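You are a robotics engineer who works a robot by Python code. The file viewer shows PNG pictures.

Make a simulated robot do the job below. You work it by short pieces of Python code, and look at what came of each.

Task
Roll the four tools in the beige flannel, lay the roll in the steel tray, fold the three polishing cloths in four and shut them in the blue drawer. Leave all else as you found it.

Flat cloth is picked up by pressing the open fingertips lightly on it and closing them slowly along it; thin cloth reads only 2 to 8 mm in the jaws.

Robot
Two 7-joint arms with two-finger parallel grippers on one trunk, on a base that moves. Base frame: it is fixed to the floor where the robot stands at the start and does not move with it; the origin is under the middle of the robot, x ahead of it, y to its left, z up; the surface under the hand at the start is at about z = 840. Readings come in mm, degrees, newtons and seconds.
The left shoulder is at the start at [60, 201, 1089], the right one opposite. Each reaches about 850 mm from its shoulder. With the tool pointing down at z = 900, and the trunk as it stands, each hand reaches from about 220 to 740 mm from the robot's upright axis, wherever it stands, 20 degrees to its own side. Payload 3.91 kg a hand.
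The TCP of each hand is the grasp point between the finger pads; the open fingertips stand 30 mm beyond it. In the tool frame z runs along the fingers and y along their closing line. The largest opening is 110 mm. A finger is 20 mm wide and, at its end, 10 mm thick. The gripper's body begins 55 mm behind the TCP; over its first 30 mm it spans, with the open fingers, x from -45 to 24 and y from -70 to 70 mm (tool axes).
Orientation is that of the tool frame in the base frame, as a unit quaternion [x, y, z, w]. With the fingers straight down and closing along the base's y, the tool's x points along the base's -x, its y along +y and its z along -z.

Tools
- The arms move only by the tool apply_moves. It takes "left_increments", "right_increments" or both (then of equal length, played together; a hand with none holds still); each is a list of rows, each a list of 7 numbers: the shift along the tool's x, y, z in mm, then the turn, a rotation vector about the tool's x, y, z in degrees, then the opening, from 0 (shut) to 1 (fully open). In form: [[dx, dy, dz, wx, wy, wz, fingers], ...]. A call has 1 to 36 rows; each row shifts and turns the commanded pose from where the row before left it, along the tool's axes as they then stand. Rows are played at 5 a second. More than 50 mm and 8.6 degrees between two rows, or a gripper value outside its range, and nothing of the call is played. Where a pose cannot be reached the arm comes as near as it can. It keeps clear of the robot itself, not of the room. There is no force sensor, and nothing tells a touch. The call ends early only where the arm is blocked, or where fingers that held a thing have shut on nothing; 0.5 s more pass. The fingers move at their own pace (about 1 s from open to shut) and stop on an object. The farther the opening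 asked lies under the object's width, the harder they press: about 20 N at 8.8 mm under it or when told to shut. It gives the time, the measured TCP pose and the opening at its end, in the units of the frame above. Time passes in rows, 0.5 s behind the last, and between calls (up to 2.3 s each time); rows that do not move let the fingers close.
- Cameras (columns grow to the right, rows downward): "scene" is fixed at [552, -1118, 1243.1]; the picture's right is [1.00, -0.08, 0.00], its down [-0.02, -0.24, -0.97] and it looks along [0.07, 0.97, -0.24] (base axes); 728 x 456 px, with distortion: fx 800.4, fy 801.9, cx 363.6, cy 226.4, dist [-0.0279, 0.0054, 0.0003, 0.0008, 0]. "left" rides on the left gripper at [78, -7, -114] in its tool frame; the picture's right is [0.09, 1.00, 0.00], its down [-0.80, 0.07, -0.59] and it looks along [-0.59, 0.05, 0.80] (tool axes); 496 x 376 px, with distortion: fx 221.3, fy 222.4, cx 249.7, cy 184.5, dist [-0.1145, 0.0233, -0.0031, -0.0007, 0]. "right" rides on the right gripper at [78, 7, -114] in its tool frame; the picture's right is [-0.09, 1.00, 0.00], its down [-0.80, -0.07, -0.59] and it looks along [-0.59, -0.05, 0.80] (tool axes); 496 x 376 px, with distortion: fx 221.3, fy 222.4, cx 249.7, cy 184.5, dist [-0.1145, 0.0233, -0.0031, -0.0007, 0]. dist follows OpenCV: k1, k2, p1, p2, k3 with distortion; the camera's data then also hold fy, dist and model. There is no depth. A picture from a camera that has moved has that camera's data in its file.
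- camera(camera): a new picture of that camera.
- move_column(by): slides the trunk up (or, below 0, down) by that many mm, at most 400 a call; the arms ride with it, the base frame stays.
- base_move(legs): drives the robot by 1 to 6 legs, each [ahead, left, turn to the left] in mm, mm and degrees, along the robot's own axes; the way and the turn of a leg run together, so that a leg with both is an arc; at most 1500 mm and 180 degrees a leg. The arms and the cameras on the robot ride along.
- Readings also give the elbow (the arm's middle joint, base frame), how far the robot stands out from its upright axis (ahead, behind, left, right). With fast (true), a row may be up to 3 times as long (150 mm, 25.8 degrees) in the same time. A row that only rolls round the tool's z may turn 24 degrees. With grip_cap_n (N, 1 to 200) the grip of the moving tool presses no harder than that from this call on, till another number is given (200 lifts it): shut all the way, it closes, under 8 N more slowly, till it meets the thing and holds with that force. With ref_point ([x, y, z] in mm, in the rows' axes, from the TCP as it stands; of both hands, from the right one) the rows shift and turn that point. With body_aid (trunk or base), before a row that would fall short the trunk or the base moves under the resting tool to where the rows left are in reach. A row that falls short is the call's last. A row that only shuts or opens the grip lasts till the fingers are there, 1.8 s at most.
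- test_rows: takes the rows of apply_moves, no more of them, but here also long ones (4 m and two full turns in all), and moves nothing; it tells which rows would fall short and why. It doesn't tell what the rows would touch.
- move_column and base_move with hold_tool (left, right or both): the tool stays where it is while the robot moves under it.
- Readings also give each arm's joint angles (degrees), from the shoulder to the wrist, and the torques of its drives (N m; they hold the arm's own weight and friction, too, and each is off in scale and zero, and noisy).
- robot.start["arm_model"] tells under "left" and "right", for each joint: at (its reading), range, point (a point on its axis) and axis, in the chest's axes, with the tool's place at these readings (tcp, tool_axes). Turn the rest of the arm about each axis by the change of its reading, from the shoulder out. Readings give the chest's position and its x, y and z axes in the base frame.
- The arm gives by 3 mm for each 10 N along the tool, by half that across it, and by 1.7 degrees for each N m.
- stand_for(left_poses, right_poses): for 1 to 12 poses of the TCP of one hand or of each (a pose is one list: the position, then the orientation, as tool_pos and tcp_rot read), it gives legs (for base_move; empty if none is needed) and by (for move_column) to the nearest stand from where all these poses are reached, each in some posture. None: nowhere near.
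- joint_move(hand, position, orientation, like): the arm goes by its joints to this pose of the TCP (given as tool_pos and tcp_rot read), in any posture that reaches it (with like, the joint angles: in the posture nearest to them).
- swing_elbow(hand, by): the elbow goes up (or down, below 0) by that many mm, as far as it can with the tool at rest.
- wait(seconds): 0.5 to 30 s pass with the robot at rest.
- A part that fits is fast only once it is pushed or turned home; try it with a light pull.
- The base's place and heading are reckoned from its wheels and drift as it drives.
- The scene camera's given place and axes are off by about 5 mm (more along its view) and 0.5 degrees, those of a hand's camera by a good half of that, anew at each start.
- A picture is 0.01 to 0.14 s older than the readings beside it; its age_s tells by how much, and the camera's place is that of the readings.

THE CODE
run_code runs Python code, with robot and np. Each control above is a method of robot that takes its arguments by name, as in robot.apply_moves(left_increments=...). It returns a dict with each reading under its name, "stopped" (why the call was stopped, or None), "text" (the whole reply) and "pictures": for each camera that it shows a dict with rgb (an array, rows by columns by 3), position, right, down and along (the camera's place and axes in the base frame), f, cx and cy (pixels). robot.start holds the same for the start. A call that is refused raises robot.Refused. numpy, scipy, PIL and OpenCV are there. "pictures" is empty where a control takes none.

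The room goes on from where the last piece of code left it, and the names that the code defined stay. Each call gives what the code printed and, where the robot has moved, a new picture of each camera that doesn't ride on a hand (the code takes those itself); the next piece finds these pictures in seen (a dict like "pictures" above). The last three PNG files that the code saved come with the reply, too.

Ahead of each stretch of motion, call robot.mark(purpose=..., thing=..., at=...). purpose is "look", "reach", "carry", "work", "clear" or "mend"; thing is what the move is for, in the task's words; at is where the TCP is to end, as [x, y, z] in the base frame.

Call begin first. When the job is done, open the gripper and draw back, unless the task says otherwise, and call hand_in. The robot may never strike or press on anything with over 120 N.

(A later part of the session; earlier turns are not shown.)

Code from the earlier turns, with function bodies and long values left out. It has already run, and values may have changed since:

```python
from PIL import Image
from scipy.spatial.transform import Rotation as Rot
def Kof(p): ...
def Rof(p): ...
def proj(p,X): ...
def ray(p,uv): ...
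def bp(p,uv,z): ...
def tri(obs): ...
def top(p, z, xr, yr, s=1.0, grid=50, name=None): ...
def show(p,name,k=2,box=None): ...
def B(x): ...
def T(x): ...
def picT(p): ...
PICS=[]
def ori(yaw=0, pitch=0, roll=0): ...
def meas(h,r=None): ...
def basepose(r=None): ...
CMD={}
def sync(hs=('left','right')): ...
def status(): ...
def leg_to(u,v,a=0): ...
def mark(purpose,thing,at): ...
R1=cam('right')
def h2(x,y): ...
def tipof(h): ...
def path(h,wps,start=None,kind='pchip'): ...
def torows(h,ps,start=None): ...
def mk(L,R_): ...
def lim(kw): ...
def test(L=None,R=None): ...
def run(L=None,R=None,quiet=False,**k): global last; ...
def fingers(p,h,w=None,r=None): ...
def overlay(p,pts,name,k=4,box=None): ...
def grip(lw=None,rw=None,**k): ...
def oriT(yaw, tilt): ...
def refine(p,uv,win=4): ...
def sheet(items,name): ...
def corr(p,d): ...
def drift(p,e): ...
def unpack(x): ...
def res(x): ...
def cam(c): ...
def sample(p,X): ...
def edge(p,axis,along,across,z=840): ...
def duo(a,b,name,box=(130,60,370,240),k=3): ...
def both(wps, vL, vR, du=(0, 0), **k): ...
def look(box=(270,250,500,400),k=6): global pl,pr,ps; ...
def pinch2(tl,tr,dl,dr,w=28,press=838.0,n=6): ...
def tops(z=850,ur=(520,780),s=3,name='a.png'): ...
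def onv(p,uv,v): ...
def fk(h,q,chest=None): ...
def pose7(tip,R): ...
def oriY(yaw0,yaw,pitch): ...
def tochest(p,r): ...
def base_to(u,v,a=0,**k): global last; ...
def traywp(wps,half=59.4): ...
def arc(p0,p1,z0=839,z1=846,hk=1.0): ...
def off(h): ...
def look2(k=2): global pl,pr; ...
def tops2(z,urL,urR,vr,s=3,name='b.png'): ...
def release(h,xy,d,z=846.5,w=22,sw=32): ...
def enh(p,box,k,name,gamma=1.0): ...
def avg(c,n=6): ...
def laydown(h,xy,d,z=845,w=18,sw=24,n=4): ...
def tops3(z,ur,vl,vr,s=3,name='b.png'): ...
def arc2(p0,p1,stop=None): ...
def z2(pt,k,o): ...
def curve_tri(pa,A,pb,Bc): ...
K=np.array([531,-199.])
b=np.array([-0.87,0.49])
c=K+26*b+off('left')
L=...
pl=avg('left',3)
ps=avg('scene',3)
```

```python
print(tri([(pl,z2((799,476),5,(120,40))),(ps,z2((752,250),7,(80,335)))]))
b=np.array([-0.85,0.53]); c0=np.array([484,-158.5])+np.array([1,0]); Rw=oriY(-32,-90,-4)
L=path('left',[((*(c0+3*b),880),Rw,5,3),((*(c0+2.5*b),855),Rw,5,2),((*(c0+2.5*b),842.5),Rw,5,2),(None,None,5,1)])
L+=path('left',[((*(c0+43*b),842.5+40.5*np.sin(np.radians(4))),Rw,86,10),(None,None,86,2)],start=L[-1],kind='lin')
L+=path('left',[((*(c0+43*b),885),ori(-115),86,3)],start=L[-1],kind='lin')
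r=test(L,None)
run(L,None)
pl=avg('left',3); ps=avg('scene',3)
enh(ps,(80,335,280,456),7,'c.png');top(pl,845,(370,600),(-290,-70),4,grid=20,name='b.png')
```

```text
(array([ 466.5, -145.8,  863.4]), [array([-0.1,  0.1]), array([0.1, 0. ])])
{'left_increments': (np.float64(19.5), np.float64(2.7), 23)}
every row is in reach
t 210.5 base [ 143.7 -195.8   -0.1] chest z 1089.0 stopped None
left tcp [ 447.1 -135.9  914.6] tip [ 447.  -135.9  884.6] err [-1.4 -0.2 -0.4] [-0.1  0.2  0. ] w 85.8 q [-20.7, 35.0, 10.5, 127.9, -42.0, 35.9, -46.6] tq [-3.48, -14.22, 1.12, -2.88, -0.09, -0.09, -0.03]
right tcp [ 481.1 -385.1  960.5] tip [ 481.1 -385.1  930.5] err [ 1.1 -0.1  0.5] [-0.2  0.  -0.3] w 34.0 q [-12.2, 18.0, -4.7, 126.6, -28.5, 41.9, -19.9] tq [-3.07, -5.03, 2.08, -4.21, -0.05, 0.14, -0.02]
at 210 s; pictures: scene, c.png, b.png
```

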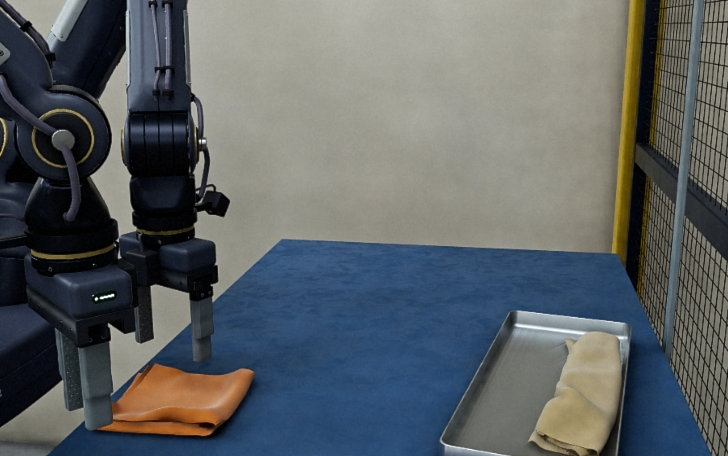

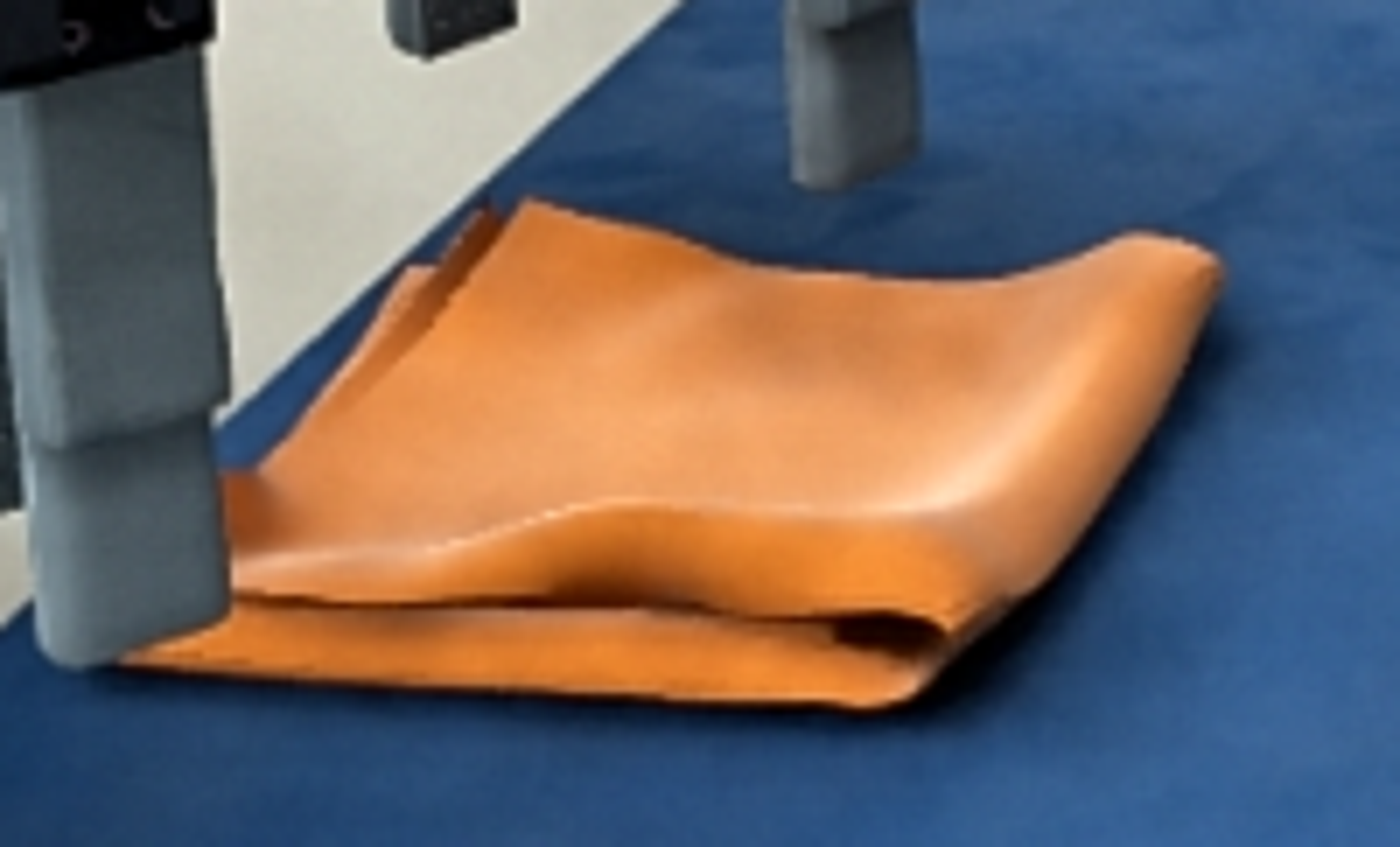

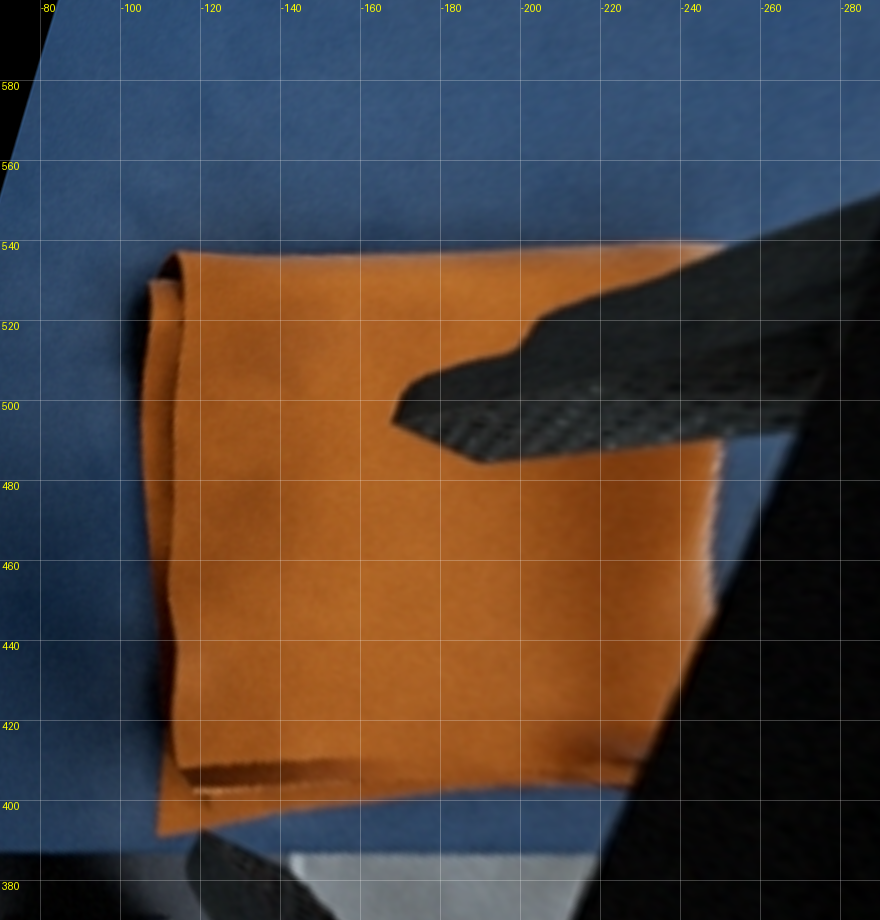

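```python
RP=[(i,p) for i,p in enumerate(PICS) if p['name']=='right' and p['position'][0]<400 and p['position'][1]<-100]
for i,p in RP: print(i,p['position'].round())
def best(pos): return min(RP,key=lambda x:np.linalg.norm(x[1]['position']-np.array(pos)))[1]
pa=best((375,-395,1034)); pb=best((370,-343,1038)); pc=best((358,-170,1036))
I=Image.new('RGB',(1488,1260))
for j,p in enumerate((pa,pb,pc)):
    J=Image.fromarray(np.clip(p['rgb'][:140]*1.5,0,255).astype(np.uint8)).resize((1488,420),Image.LANCZOS); I.paste(J,(0,420*j))
I.save('a.png')
pr=avg('right',3); show(pr,'b.png')
```

```text
67 [ 375. -394. 1036.]
69 [ 372. -388.  987.]
71 [ 370. -343. 1040.]
72 [ 396. -382.  987.]
75 [ 359. -163.  994.]
77 [ 358. -113. 1021.]
80 [ 352. -134.  991.]
83 [ 359. -167. 1038.]
86 [ 359. -105. 1021.]
at 210 s; pictures: a.png, b.png
```

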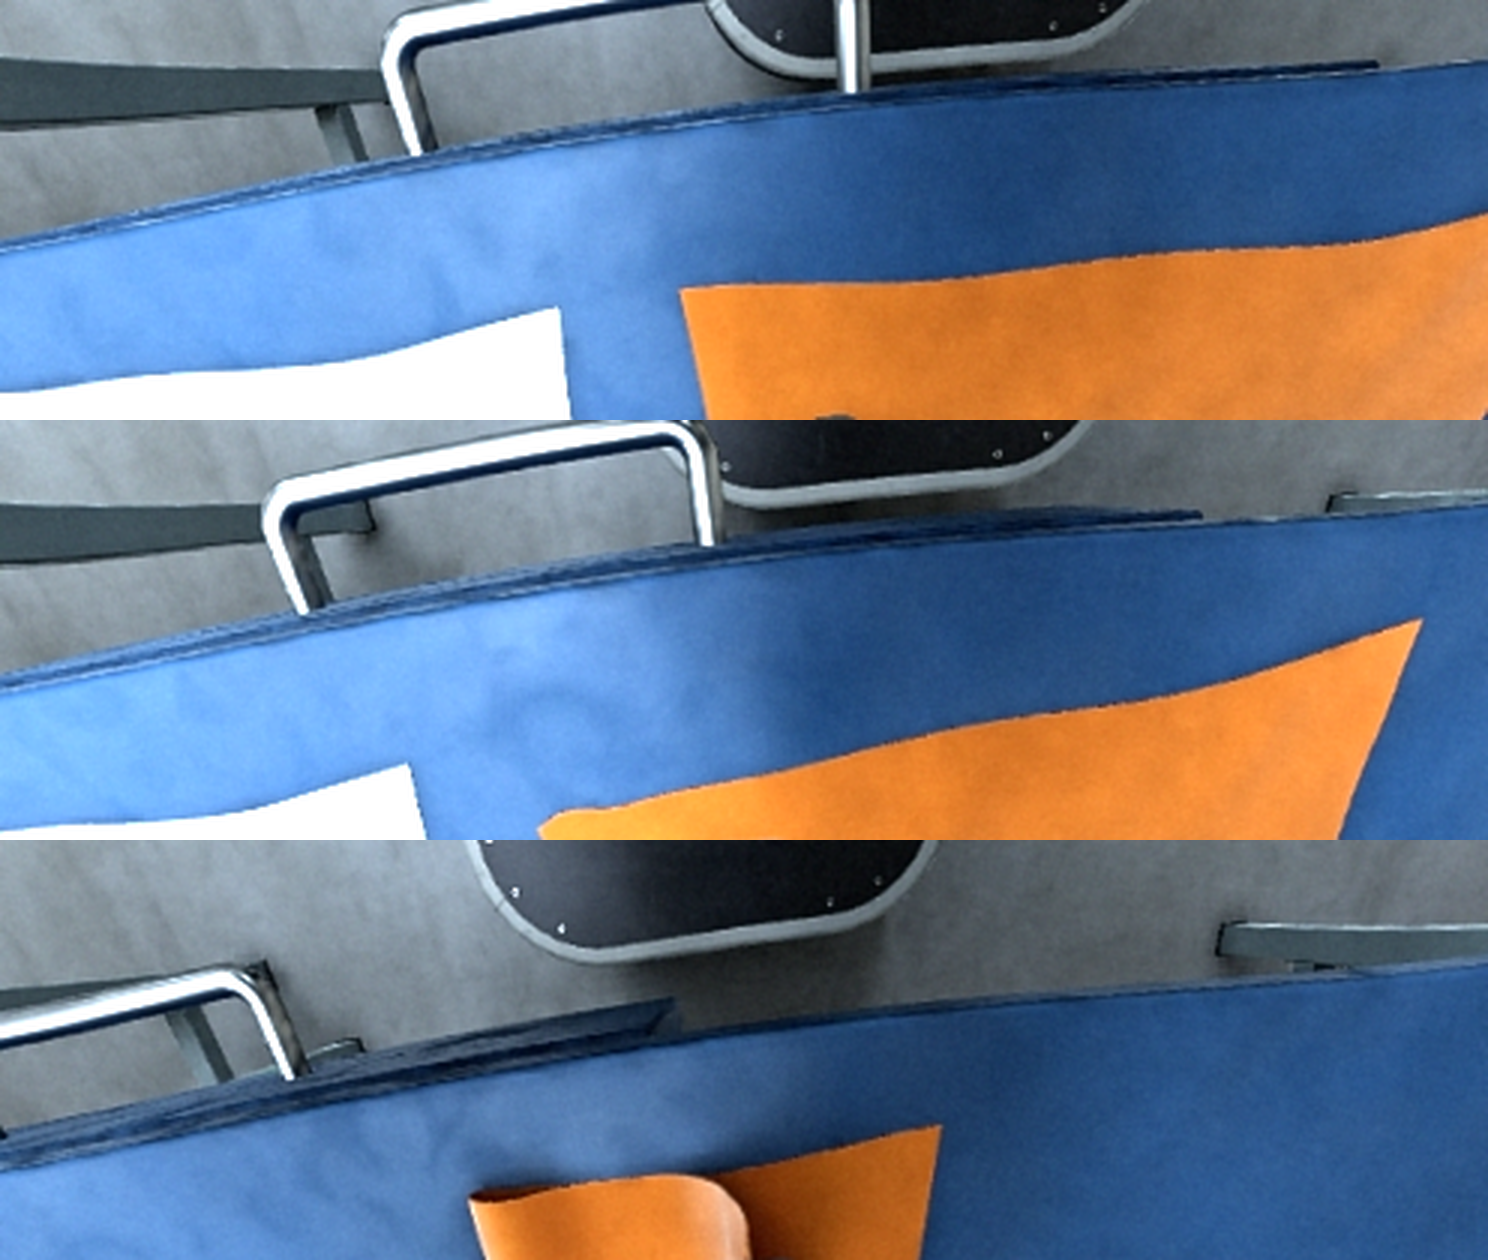

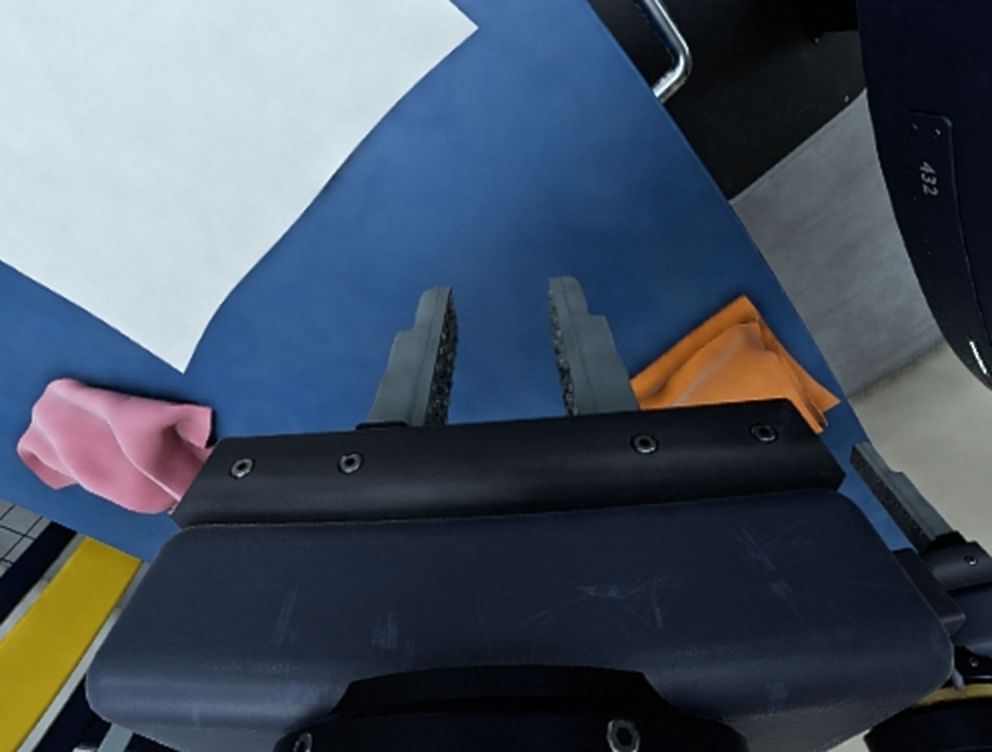

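```python
def q3(x,y,j): return (x/3-.5,(y-420*j)/3-.5)
print('leg A foot',bp(pb,[q3(366,502,1),q3(373,530,1)],0),bp(pc,[q3(268,961,2)],0))
print('leg B foot',bp(pc,[q3(360,1040,2)],0))
print('leg C foot',bp(pc,[q3(1222,925,2),q3(1218,950,2)],0))
for z in (60,120,200): print('base',z,bp(pc,[q3(470,845,2),q3(510,925,2),q3(590,962,2),q3(850,930,2),q3(935,850,2)],z).round())
print('handle R corner',tri([(pa,q3(405,30,0)),(pb,q3(285,497,1)),]))
print('handle L corner',tri([(pb,q3(695,440,1)),(pc,q3(252,982,2))]))
# leg A upper part
for uv in [q3(0,60,0),q3(0,128,0),q3(330,106,0),q3(350,160,0)]:
    print(uv,[onv(pa,uv,v)[0].round() for v in (-820,-850,-880)])
print('drawer front left end',tri([(pa,q3(1378,62,0)),(pb,q3(1203,512,1))]), bp(pc,[q3(672,998,2)],700))
```

```text
leg A foot [[ 290.4 -849.4    0. ]
 [ 323.9 -852.6    0. ]] [[ 287.3 -843.     0. ]]
leg B foot [[ 409.7 -752.3    0. ]]
leg C foot [[415.5 477.1   0. ]
 [445.8 478.1   0. ]]
base 60 [[ 222. -491.   60.]
 [ 313. -467.   60.]
 [ 370. -377.   60.]
 [ 378.  -45.   60.]
 [ 304.   63.   60.]]
base 120 [[ 231. -471.  120.]
 [ 315. -449.  120.]
 [ 369. -364.  120.]
 [ 377.  -52.  120.]
 [ 307.   48.  120.]]
base 200 [[ 242. -444.  200.]
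 [ 319. -424.  200.]
 [ 368. -347.  200.]
 [ 375.  -62.  200.]
 [ 312.   30.  200.]]
handle R corner (array([ 341.1, -510.6,  758.1]), [array([0.1, 0.2]), array([-0.1, -0.2])])
handle L corner (array([ 346.4, -357.8,  759.8]), [array([-0.3, -1.7]), array([0.7, 1.4])])
(-0.5, 19.5) [array([ 297., -820.,  600.]), array([ 292., -850.,  569.]), array([ 286., -880.,  539.])]
(-0.5, 42.166666666666664) [array([ 329., -820.,  627.]), array([ 325., -850.,  598.]), array([ 322., -880.,  569.])]
(109.5, 34.833333333333336) [array([ 328., -820.,  264.]), array([ 325., -850.,  210.]), array([ 322., -880.,  156.])]
(116.16666666666667, 52.833333333333336) [array([ 380., -820.,  263.]), array([ 380., -850.,  209.]), array([ 380., -880.,  154.])]
drawer front left end (array([ 382.3, -200.5,  806. ]), [array([-0. ,  0.1]), array([ 0., -0.])]) [[ 382.3 -206.2  700. ]]
at 210 s; pictures: none, as the robot has not moved
```

```python
mark('reach','white polishing cloth',[447,-460,915])
base_to(144,-520)
pl=cam('left');pr=cam('right'); show(pr,'a.png')
a=top(pl,840,(350,800),(-850,-350),1.5,grid=50);b=top(pr,840,(350,800),(-850,-350),1.5,grid=50)
I=Image.new('RGB',(a.size[0]*2,a.size[1]));I.paste(a,(0,0));I.paste(b,(a.size[0],0));I.save('b.png')
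```

```text
[0.6483168116457524, -324.1911494141996, 0.1399999999999988]
t 213.0 base [ 137.6 -514.7   -0. ] chest z 1089.0 stopped None
left tcp [ 447.4 -455.7  914.6] tip [ 447.2 -455.8  884.6] err [-1.4 -0.2 -0.4] [-0.1  0.2  0. ] w 85.8 q [-20.7, 34.9, 10.5, 127.9, -42.0, 35.9, -46.6] tq [-3.97, -13.9, 1.5, -3.3, -0.01, 0.03, -0.09]
right tcp [ 481.5 -705.1  960.4] tip [ 481.5 -705.2  930.4] err [ 1.1 -0.1  0.5] [-0.2  0.  -0.3] w 34.0 q [-12.1, 18.0, -4.7, 126.6, -28.6, 41.9, -19.9] tq [-3.13, -5.56, 2.09, -3.83, 0.01, 0.14, -0.04]
at 213 s; pictures: scene, a.png, b.png
```

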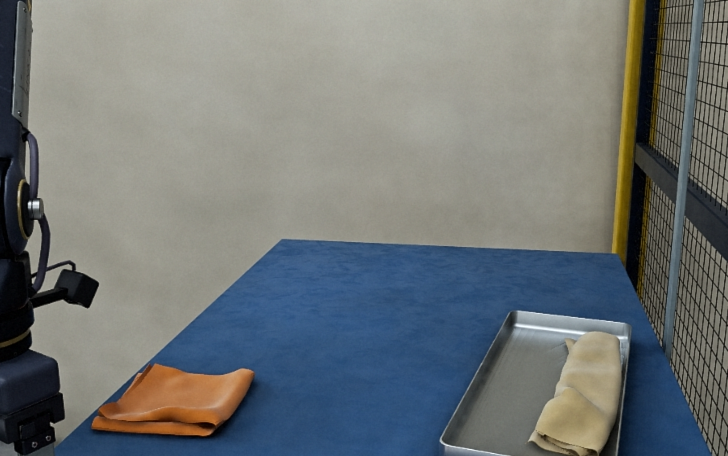

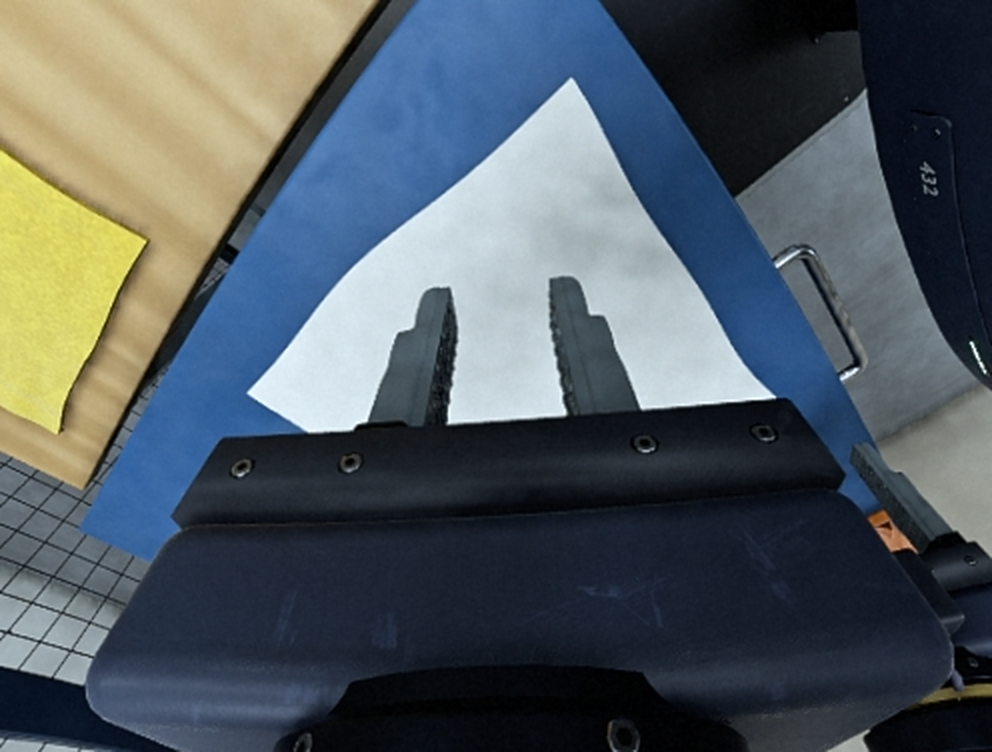

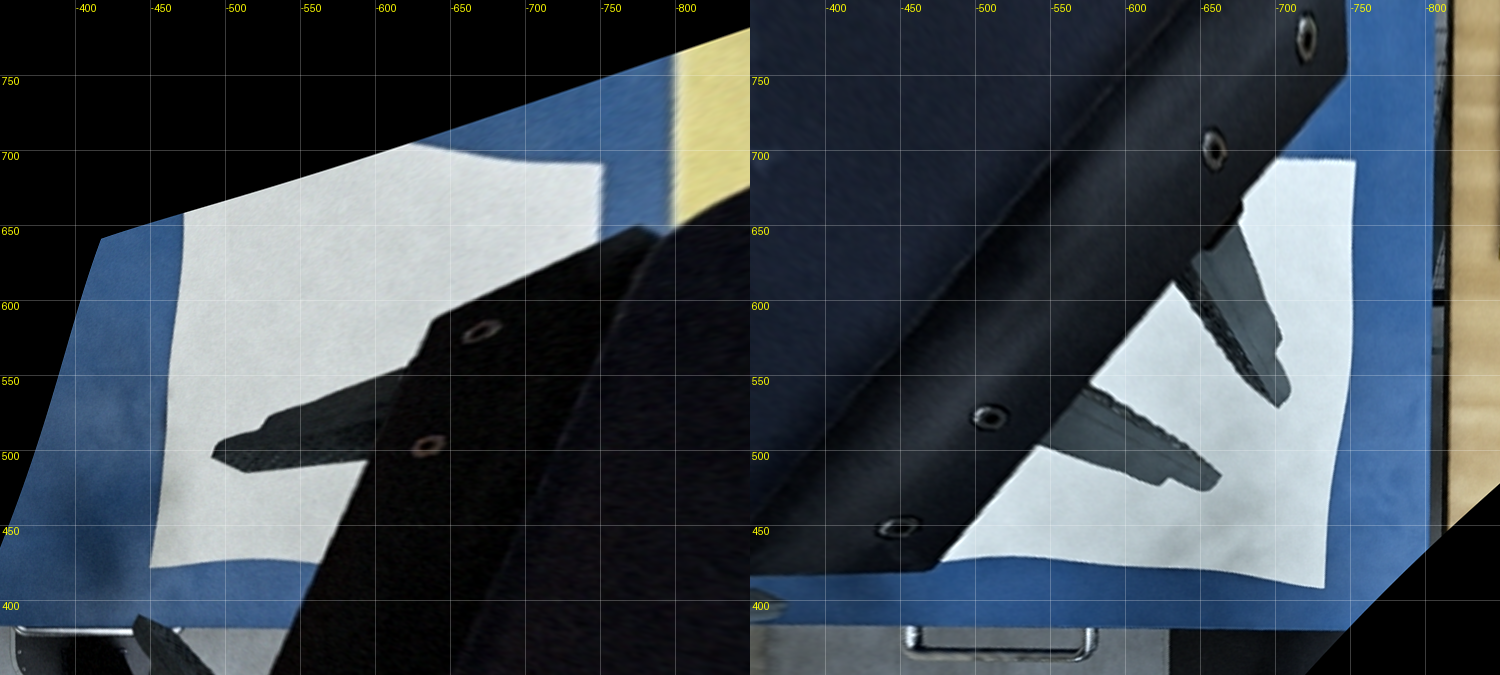

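```python
WNL=bp(pl,refine(pl,proj(pl,(422,-450,840))[0]),840)[0][:2]
WNR=bp(pr,refine(pr,(285.5,39)),840)[0][:2]; WFR=bp(pr,refine(pr,(123.5,196.5)),840)[0][:2]; print(WNL,WNR,WFR)
Ypic1=pr
L=path('left',[((500,-462,925),ori(-88),70,4),((630,-540,945),ori(-42),46,6),((668,-690,915),ori(-8,0,0),34,5),((667,-738,885),ori(-3),34,3)])
R=path('right',[((465,-712,925),ori(32),34,4),((445,-718,905),ori(2),34,6),((436,-720,885),ori(-3),34,8)])
r=test(L,R)
if 'every row' in r['text']:
    mark('reach','white polishing cloth',[667,-738,915])
    run(L[:10],R[:10],quiet=True)
    pm=avg('left',4); enh(pm,(0,0,496,260),3,'c.png')
    run(L[10:],R[10:])
    pl=cam('left');pr=cam('right'); tops2(840,(560,780),(340,560),(-860,-620))
    I=Image.new('RGB',(1488,564)); 
    for j,p in enumerate((pl,pr)): I.paste(Image.fromarray(p['rgb']).resize((744,564),Image.LANCZOS),(744*j,0))
    I.save('a.png')
```

```text
[ 421.7 -449.5] [ 408.  -732.5] [ 693.  -753.6]
{'left_increments': (np.float64(36.8), np.float64(7.7), 18), 'right_increments': (np.float64(5.4), np.float64(5.0), 18)}
every row is in reach
t 217.6 base [ 137.5 -514.5   -0. ] chest z 1089.0 stopped None
left tcp [ 665.8 -737.9  913.8] tip [ 665.5 -738.   883.8] err [-1.2  0.1 -1.2] [-0.2  0.4  0.2] w 33.8 q [-42.3, 86.7, -5.7, 29.0, -9.1, 77.9, 41.7] tq [-6.51, -31.21, 0.28, -6.98, 0.02, -0.07, -0.09]
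right tcp [ 437.1 -720.2  915.4] tip [ 437.  -720.2  885.4] err [ 1.1 -0.2  0.4] [-0.1  0.2 -0.3] w 34.0 q [-19.5, 21.1, -19.0, 136.8, -30.7, 27.2, 32.6] tq [-2.4, -4.93, 1.54, -2.09, -0.03, 0.21, -0.08]
at 218 s; pictures: scene, c.png, b.png, a.png
```

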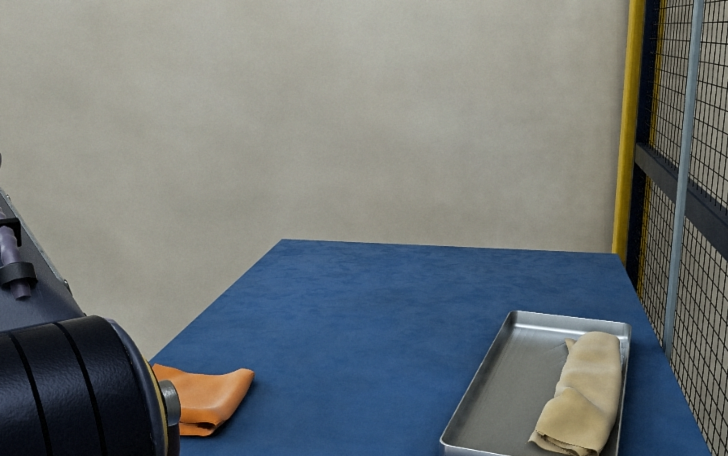

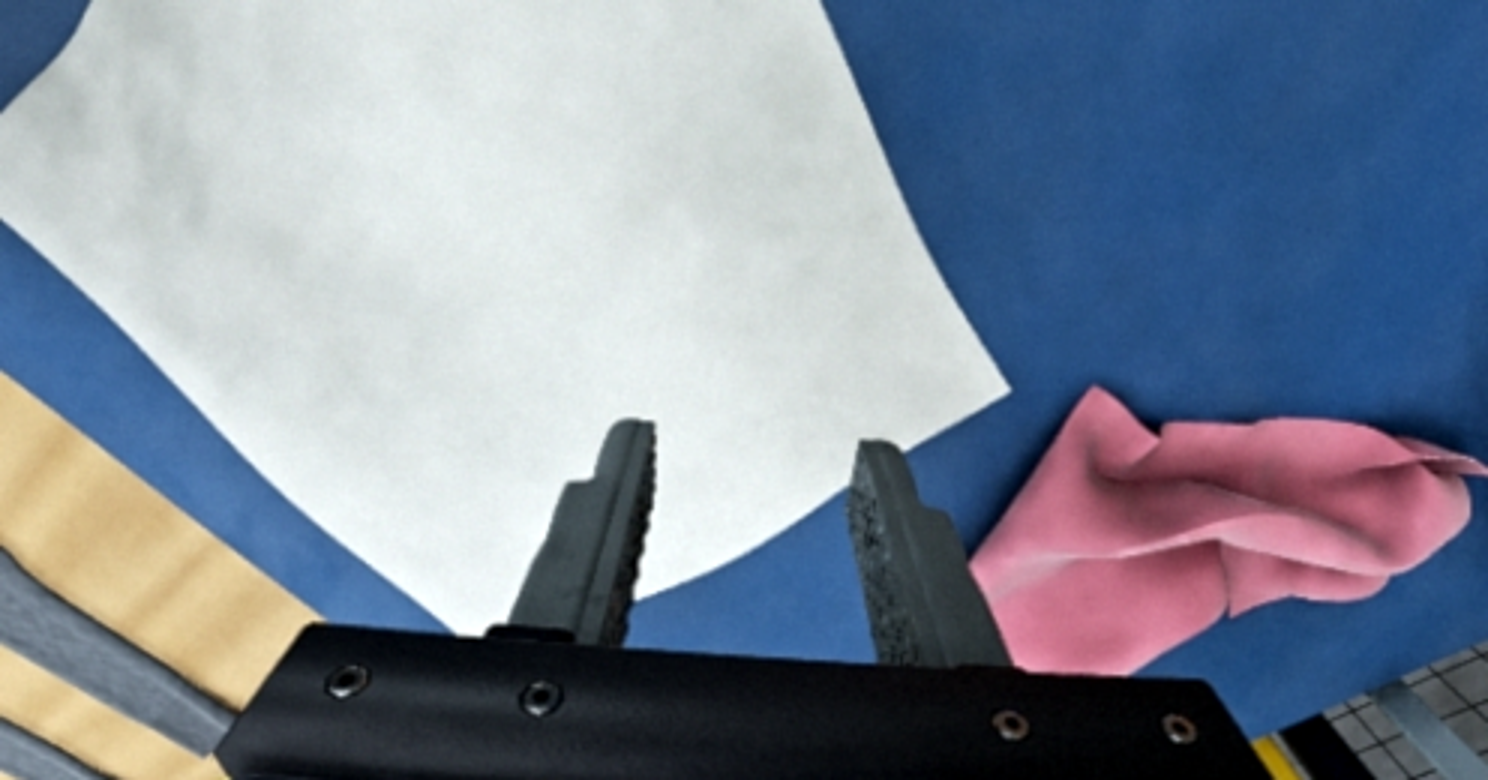

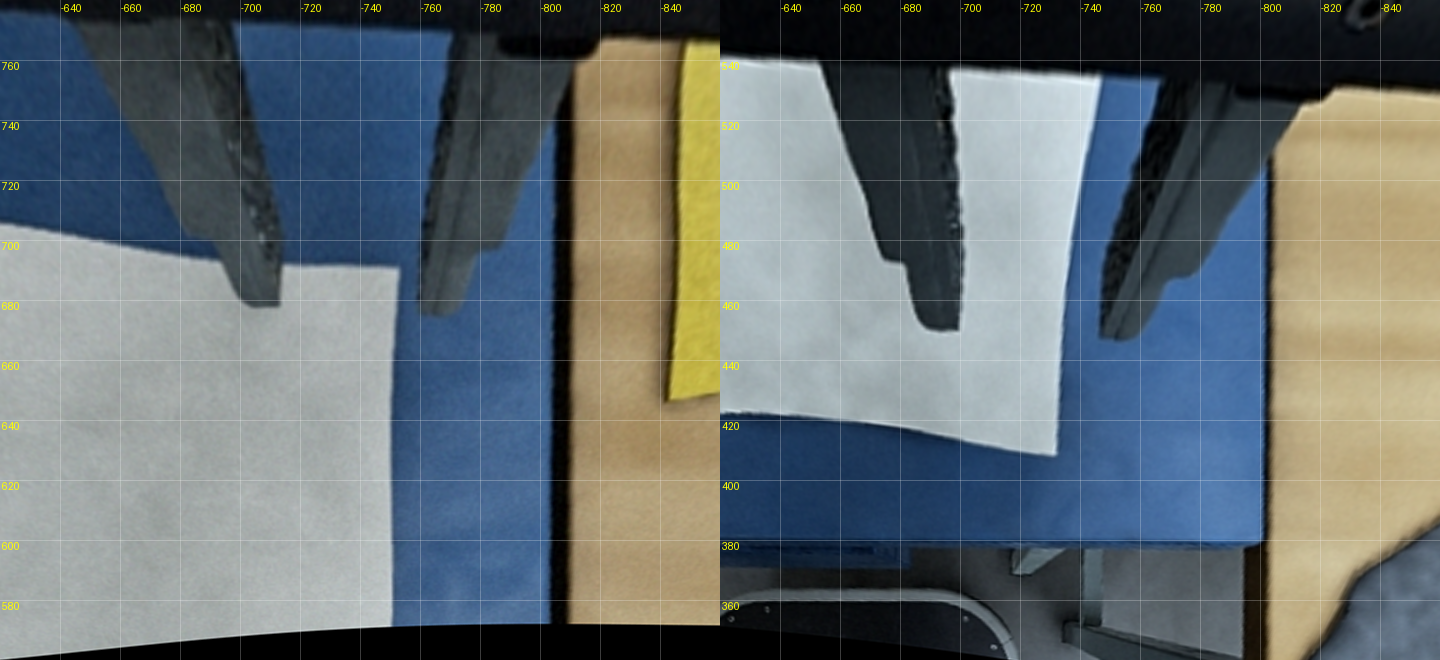

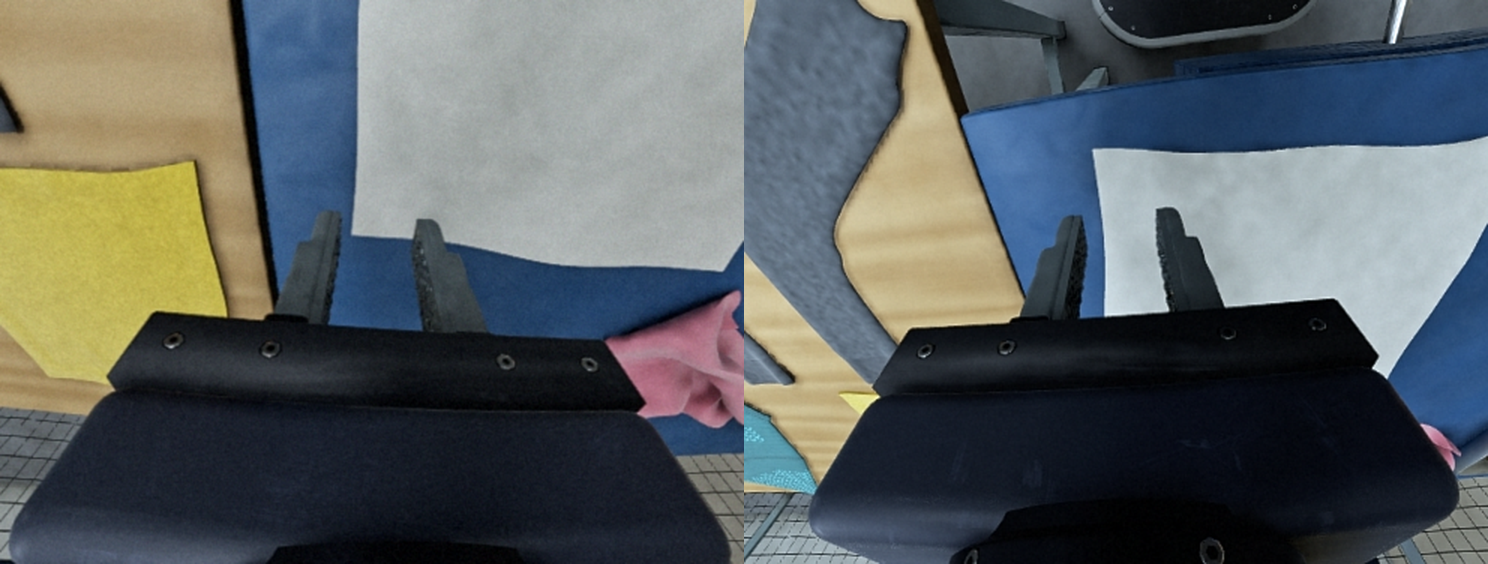

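```python
pl=avg('left',8);pr=avg('right',8)
X,e=tri([(pl,refine(pl,(128.3,107))),(Ypic1,refine(Ypic1,(73.5,119.5)))]); print(X,e)
z=X[2]
print(bp(Ypic1,[(29,216)],z),bp(pl,[(32,250)],z),bp(R1,[(0,233),(30,257)],z))
a=top(pl,z,(250,1000),(-1400,-750),1,grid=50);b=top(pr,z,(250,1000),(-1400,-750),1,grid=50)
I=Image.new('RGB',(a.size[0]*2,a.size[1]));I.paste(a,(0,0));I.paste(b,(a.size[0],0));I.save('b.png')
enh(pl,(0,60,330,220),4,'a.png')
top(pm,855,(690,960),(-620,-260),4,grid=20,name='c.png')
```

```text
[ 658.1 -862.6  805.9] [array([-0.7,  0.3]), array([0.7, 0.1])]
[[ 922.4 -869.7  805.9]] [[  914.1 -1123.5   805.9]] [[ 849.  -882.3  805.9]
 [ 964.9 -869.7  805.9]]
at 218 s; pictures: b.png, a.png, c.png
```

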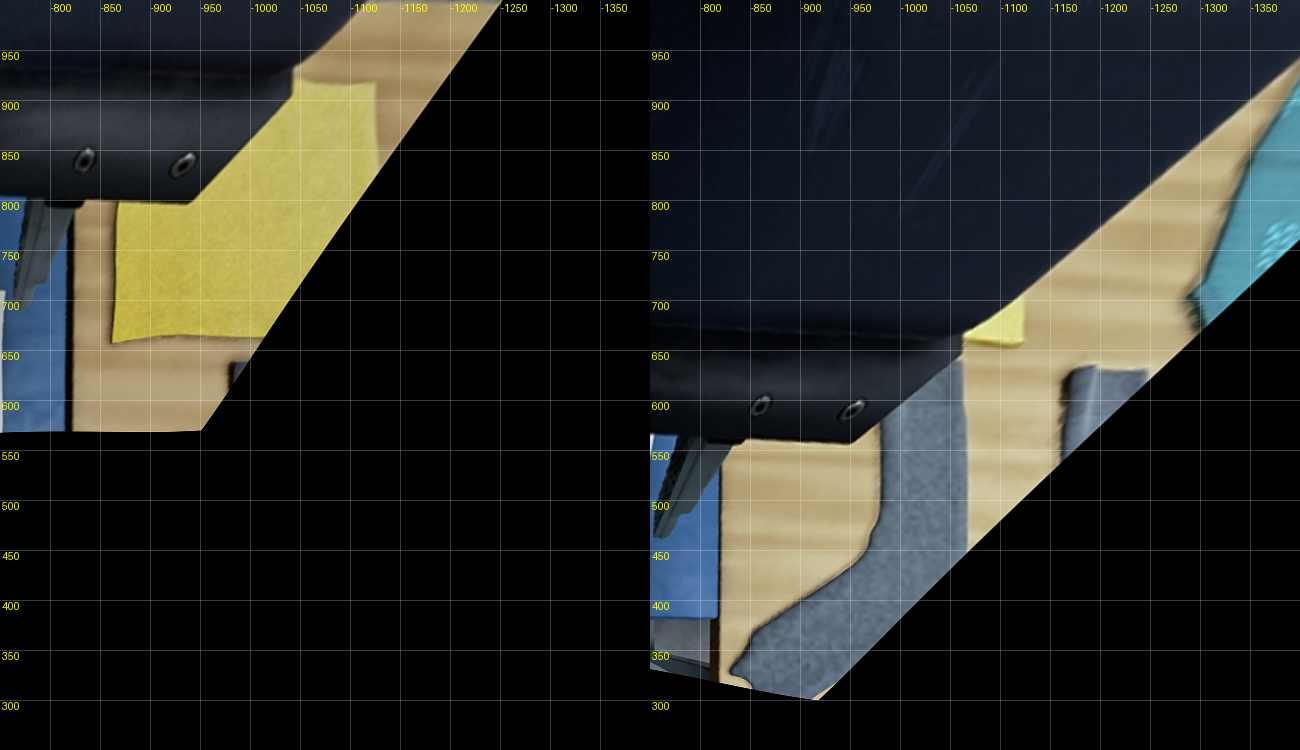

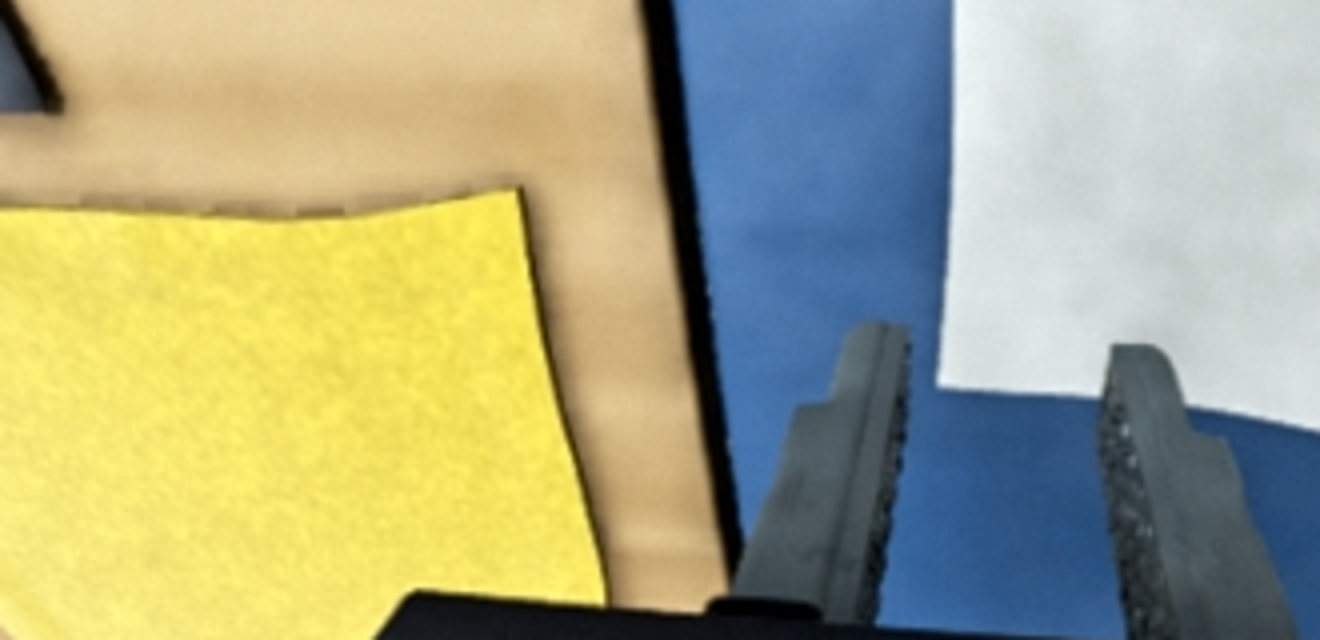

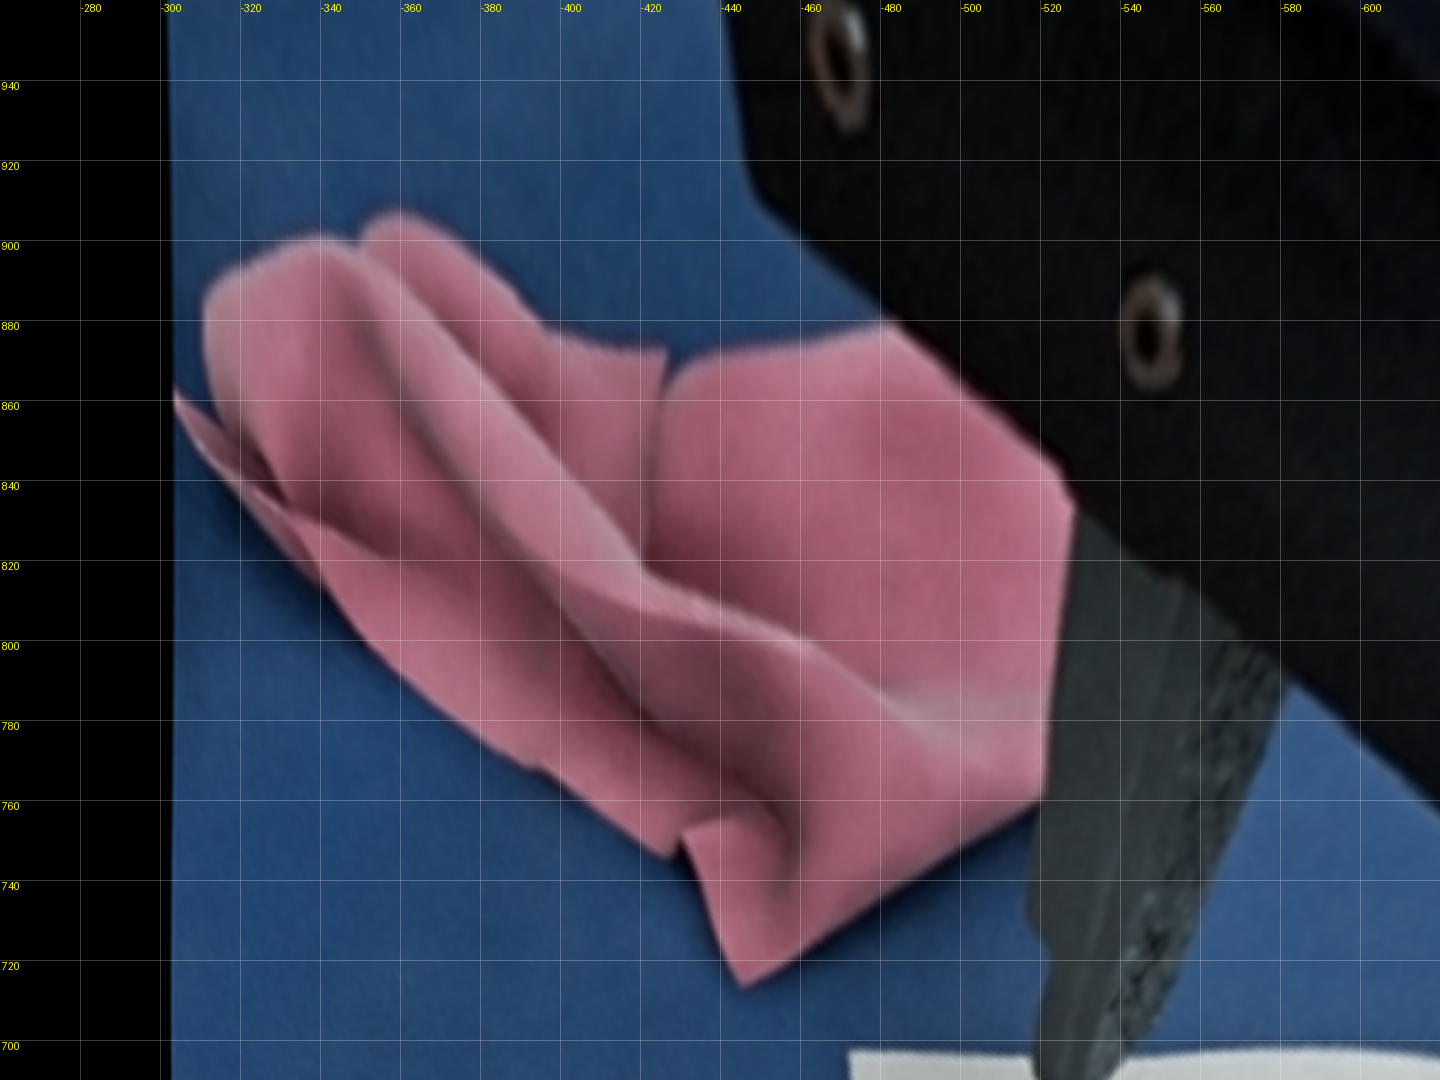

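```python
WFL=bp(pm,refine(pm,(336.5,129.5)),840)[0][:2]; print(WFL)
def tiltR(R,d,ang):
    # lean so that the fingers point along +d (outer finger, at -d, is the lower one)
    ax=np.cross([0,0,-1.],[d[0],d[1],0]); return Rot.from_rotvec(ax/np.linalg.norm(ax)*np.radians(ang)).as_matrix()@R
def pinch(h,e,d,R0,w=32,t0=1.5,t1=3.5,press=838.3,gap=3,n=9,z0=851):
    e=np.array(e,float); d=np.array(d,float); d/=np.linalg.norm(d); o=off(h); oz=(CMD[h][0]-meas(h)[0])[2]
    c=e+d*(w/2+1-gap)+o
    Ra,Rb=tiltR(R0,d,t0),tiltR(R0,d,t1)
    P_=path(h,[((*c,z0),Ra,w,3),((*c,press+oz),Ra,w,2),(None,None,None,1)])
    P_+=path(h,[((*(c+d*(w/2-1)),press+oz+.6),Rb,0,n),(None,None,0,3)],start=P_[-1],kind='lin')
    return P_
eL=edge(pl,'u',np.arange(658,676,3.),np.arange(-740,-762,-.25)).mean(); eR=edge(pr,'u',np.arange(428,446,3.),np.arange(-722,-742,-.25)).mean(); print(eL,eR)
L=pinch('left',(666,eL),(0.05,1),ori(-3)); R=pinch('right',(435,eR),(0.05,1),ori(-3))
mark('reach','white polishing cloth',[667,-722,868])
run(L,R)
pl=cam('left');pr=cam('right'); duo(pl,pr,'a.png',box=(170,70,330,200),k=4)
```

```text
[ 706.  -470.6]
-752.2109924952189 -733.8870911598206
t 221.2 base [ 137.5 -514.5   -0. ] chest z 1089.0 stopped None
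left tcp [ 667.8 -726.3  871.5] tip [ 667.8 -724.7  841.5] err [-0.8 -1.2  1.5] [-0.3  0.3  0.2] w 1.8 q [-41.6, 90.7, -7.2, 28.5, -10.5, 76.3, 41.9] tq [-4.67, -26.33, -0.38, -4.95, -0.2, 0.02, -0.07]
right tcp [ 436.9 -706.4  871. ] tip [ 436.9 -704.8  841. ] err [1.6 0.2 2.6] [-0.4  0.3 -0.4] w 2.0 q [-15.8, 31.6, -18.6, 137.3, -31.2, 14.4, 33.4] tq [-3.11, -4.44, 1.52, -0.11, 0.08, 0.0, -0.03]
at 221 s; pictures: scene, a.png
```

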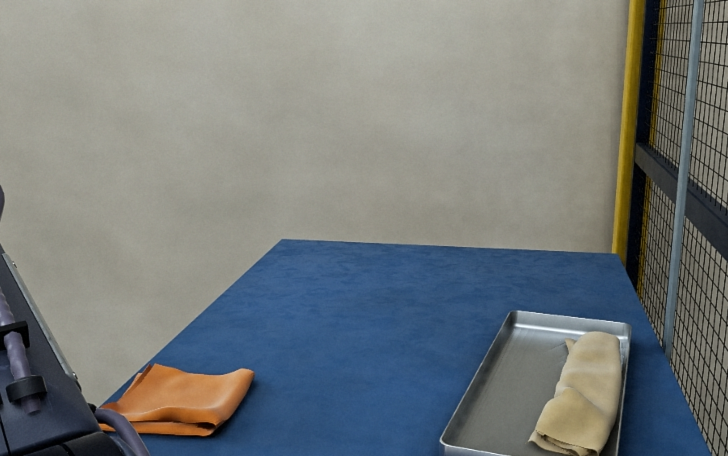

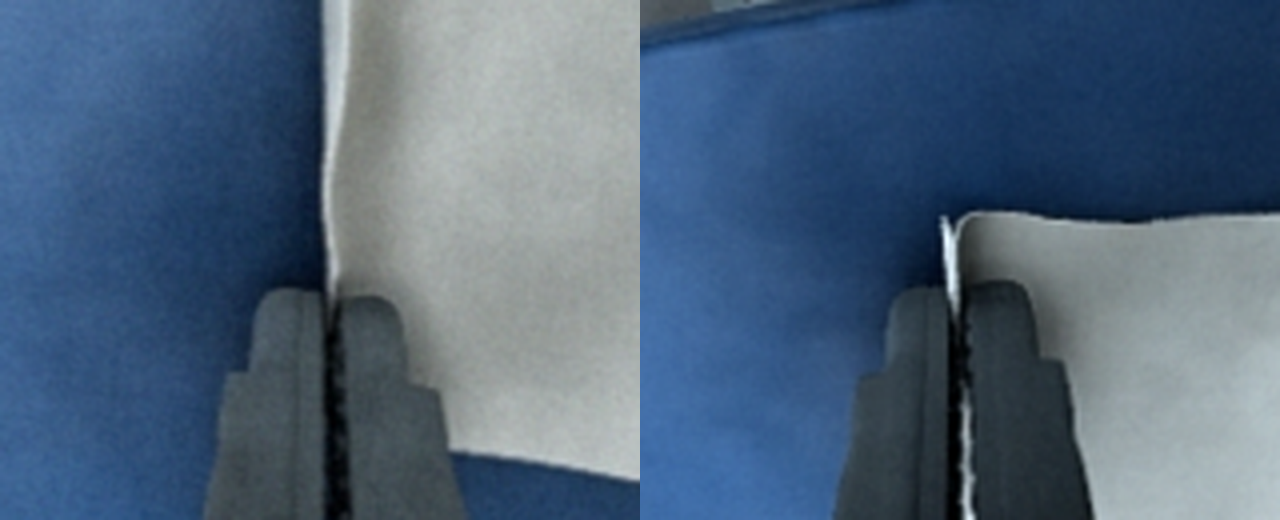

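```python
tL=np.array([679.5,-507.])+[1,0.5]; tR=np.array([448,-488.])+[-1.3,0]
L=path('left',[(t,ori(-4),0,n) for t,n in arc2(tipof('left')[:2],tL)])
R=path('right',[(t,ori(-4),0,n) for t,n in arc2(tipof('right')[:2],tR)])
r=test(L,R)
mark('work','white polishing cloth',[679,-507,876])
run(L,R); look2(); tops2(841,(550,770),(380,600),(-660,-420))
```

```text
{'left_increments': (np.float64(22.2), np.float64(1.8), 12), 'right_increments': (np.float64(22.2), np.float64(1.8), 12)}
every row is in reach
t 224.8 base [ 137.5 -514.5   -0. ] chest z 1089.0 stopped None
left tcp [ 677.4 -543.1  917.6] tip [ 677.3 -543.2  887.6] err [-1.1  0.3 -1.1] [-0.2  0.1  0.2] w 1.8 q [-29.9, 61.4, -8.5, 70.9, -12.3, 57.3, 29.0] tq [-6.92, -24.68, 0.75, -5.97, 0.0, 0.0, -0.05]
right tcp [ 446.9 -524.   918.5] tip [ 446.8 -524.1  888.5] err [ 2.1  0.8 -0.2] [-0.1  0.2 -0.2] w 2.0 q [-46.1, 39.7, -9.3, 121.8, -18.2, 33.0, 58.9] tq [-3.36, -7.44, 1.53, -3.3, 0.03, 0.15, -0.03]
at 225 s; pictures: scene, a.png, b.png
```

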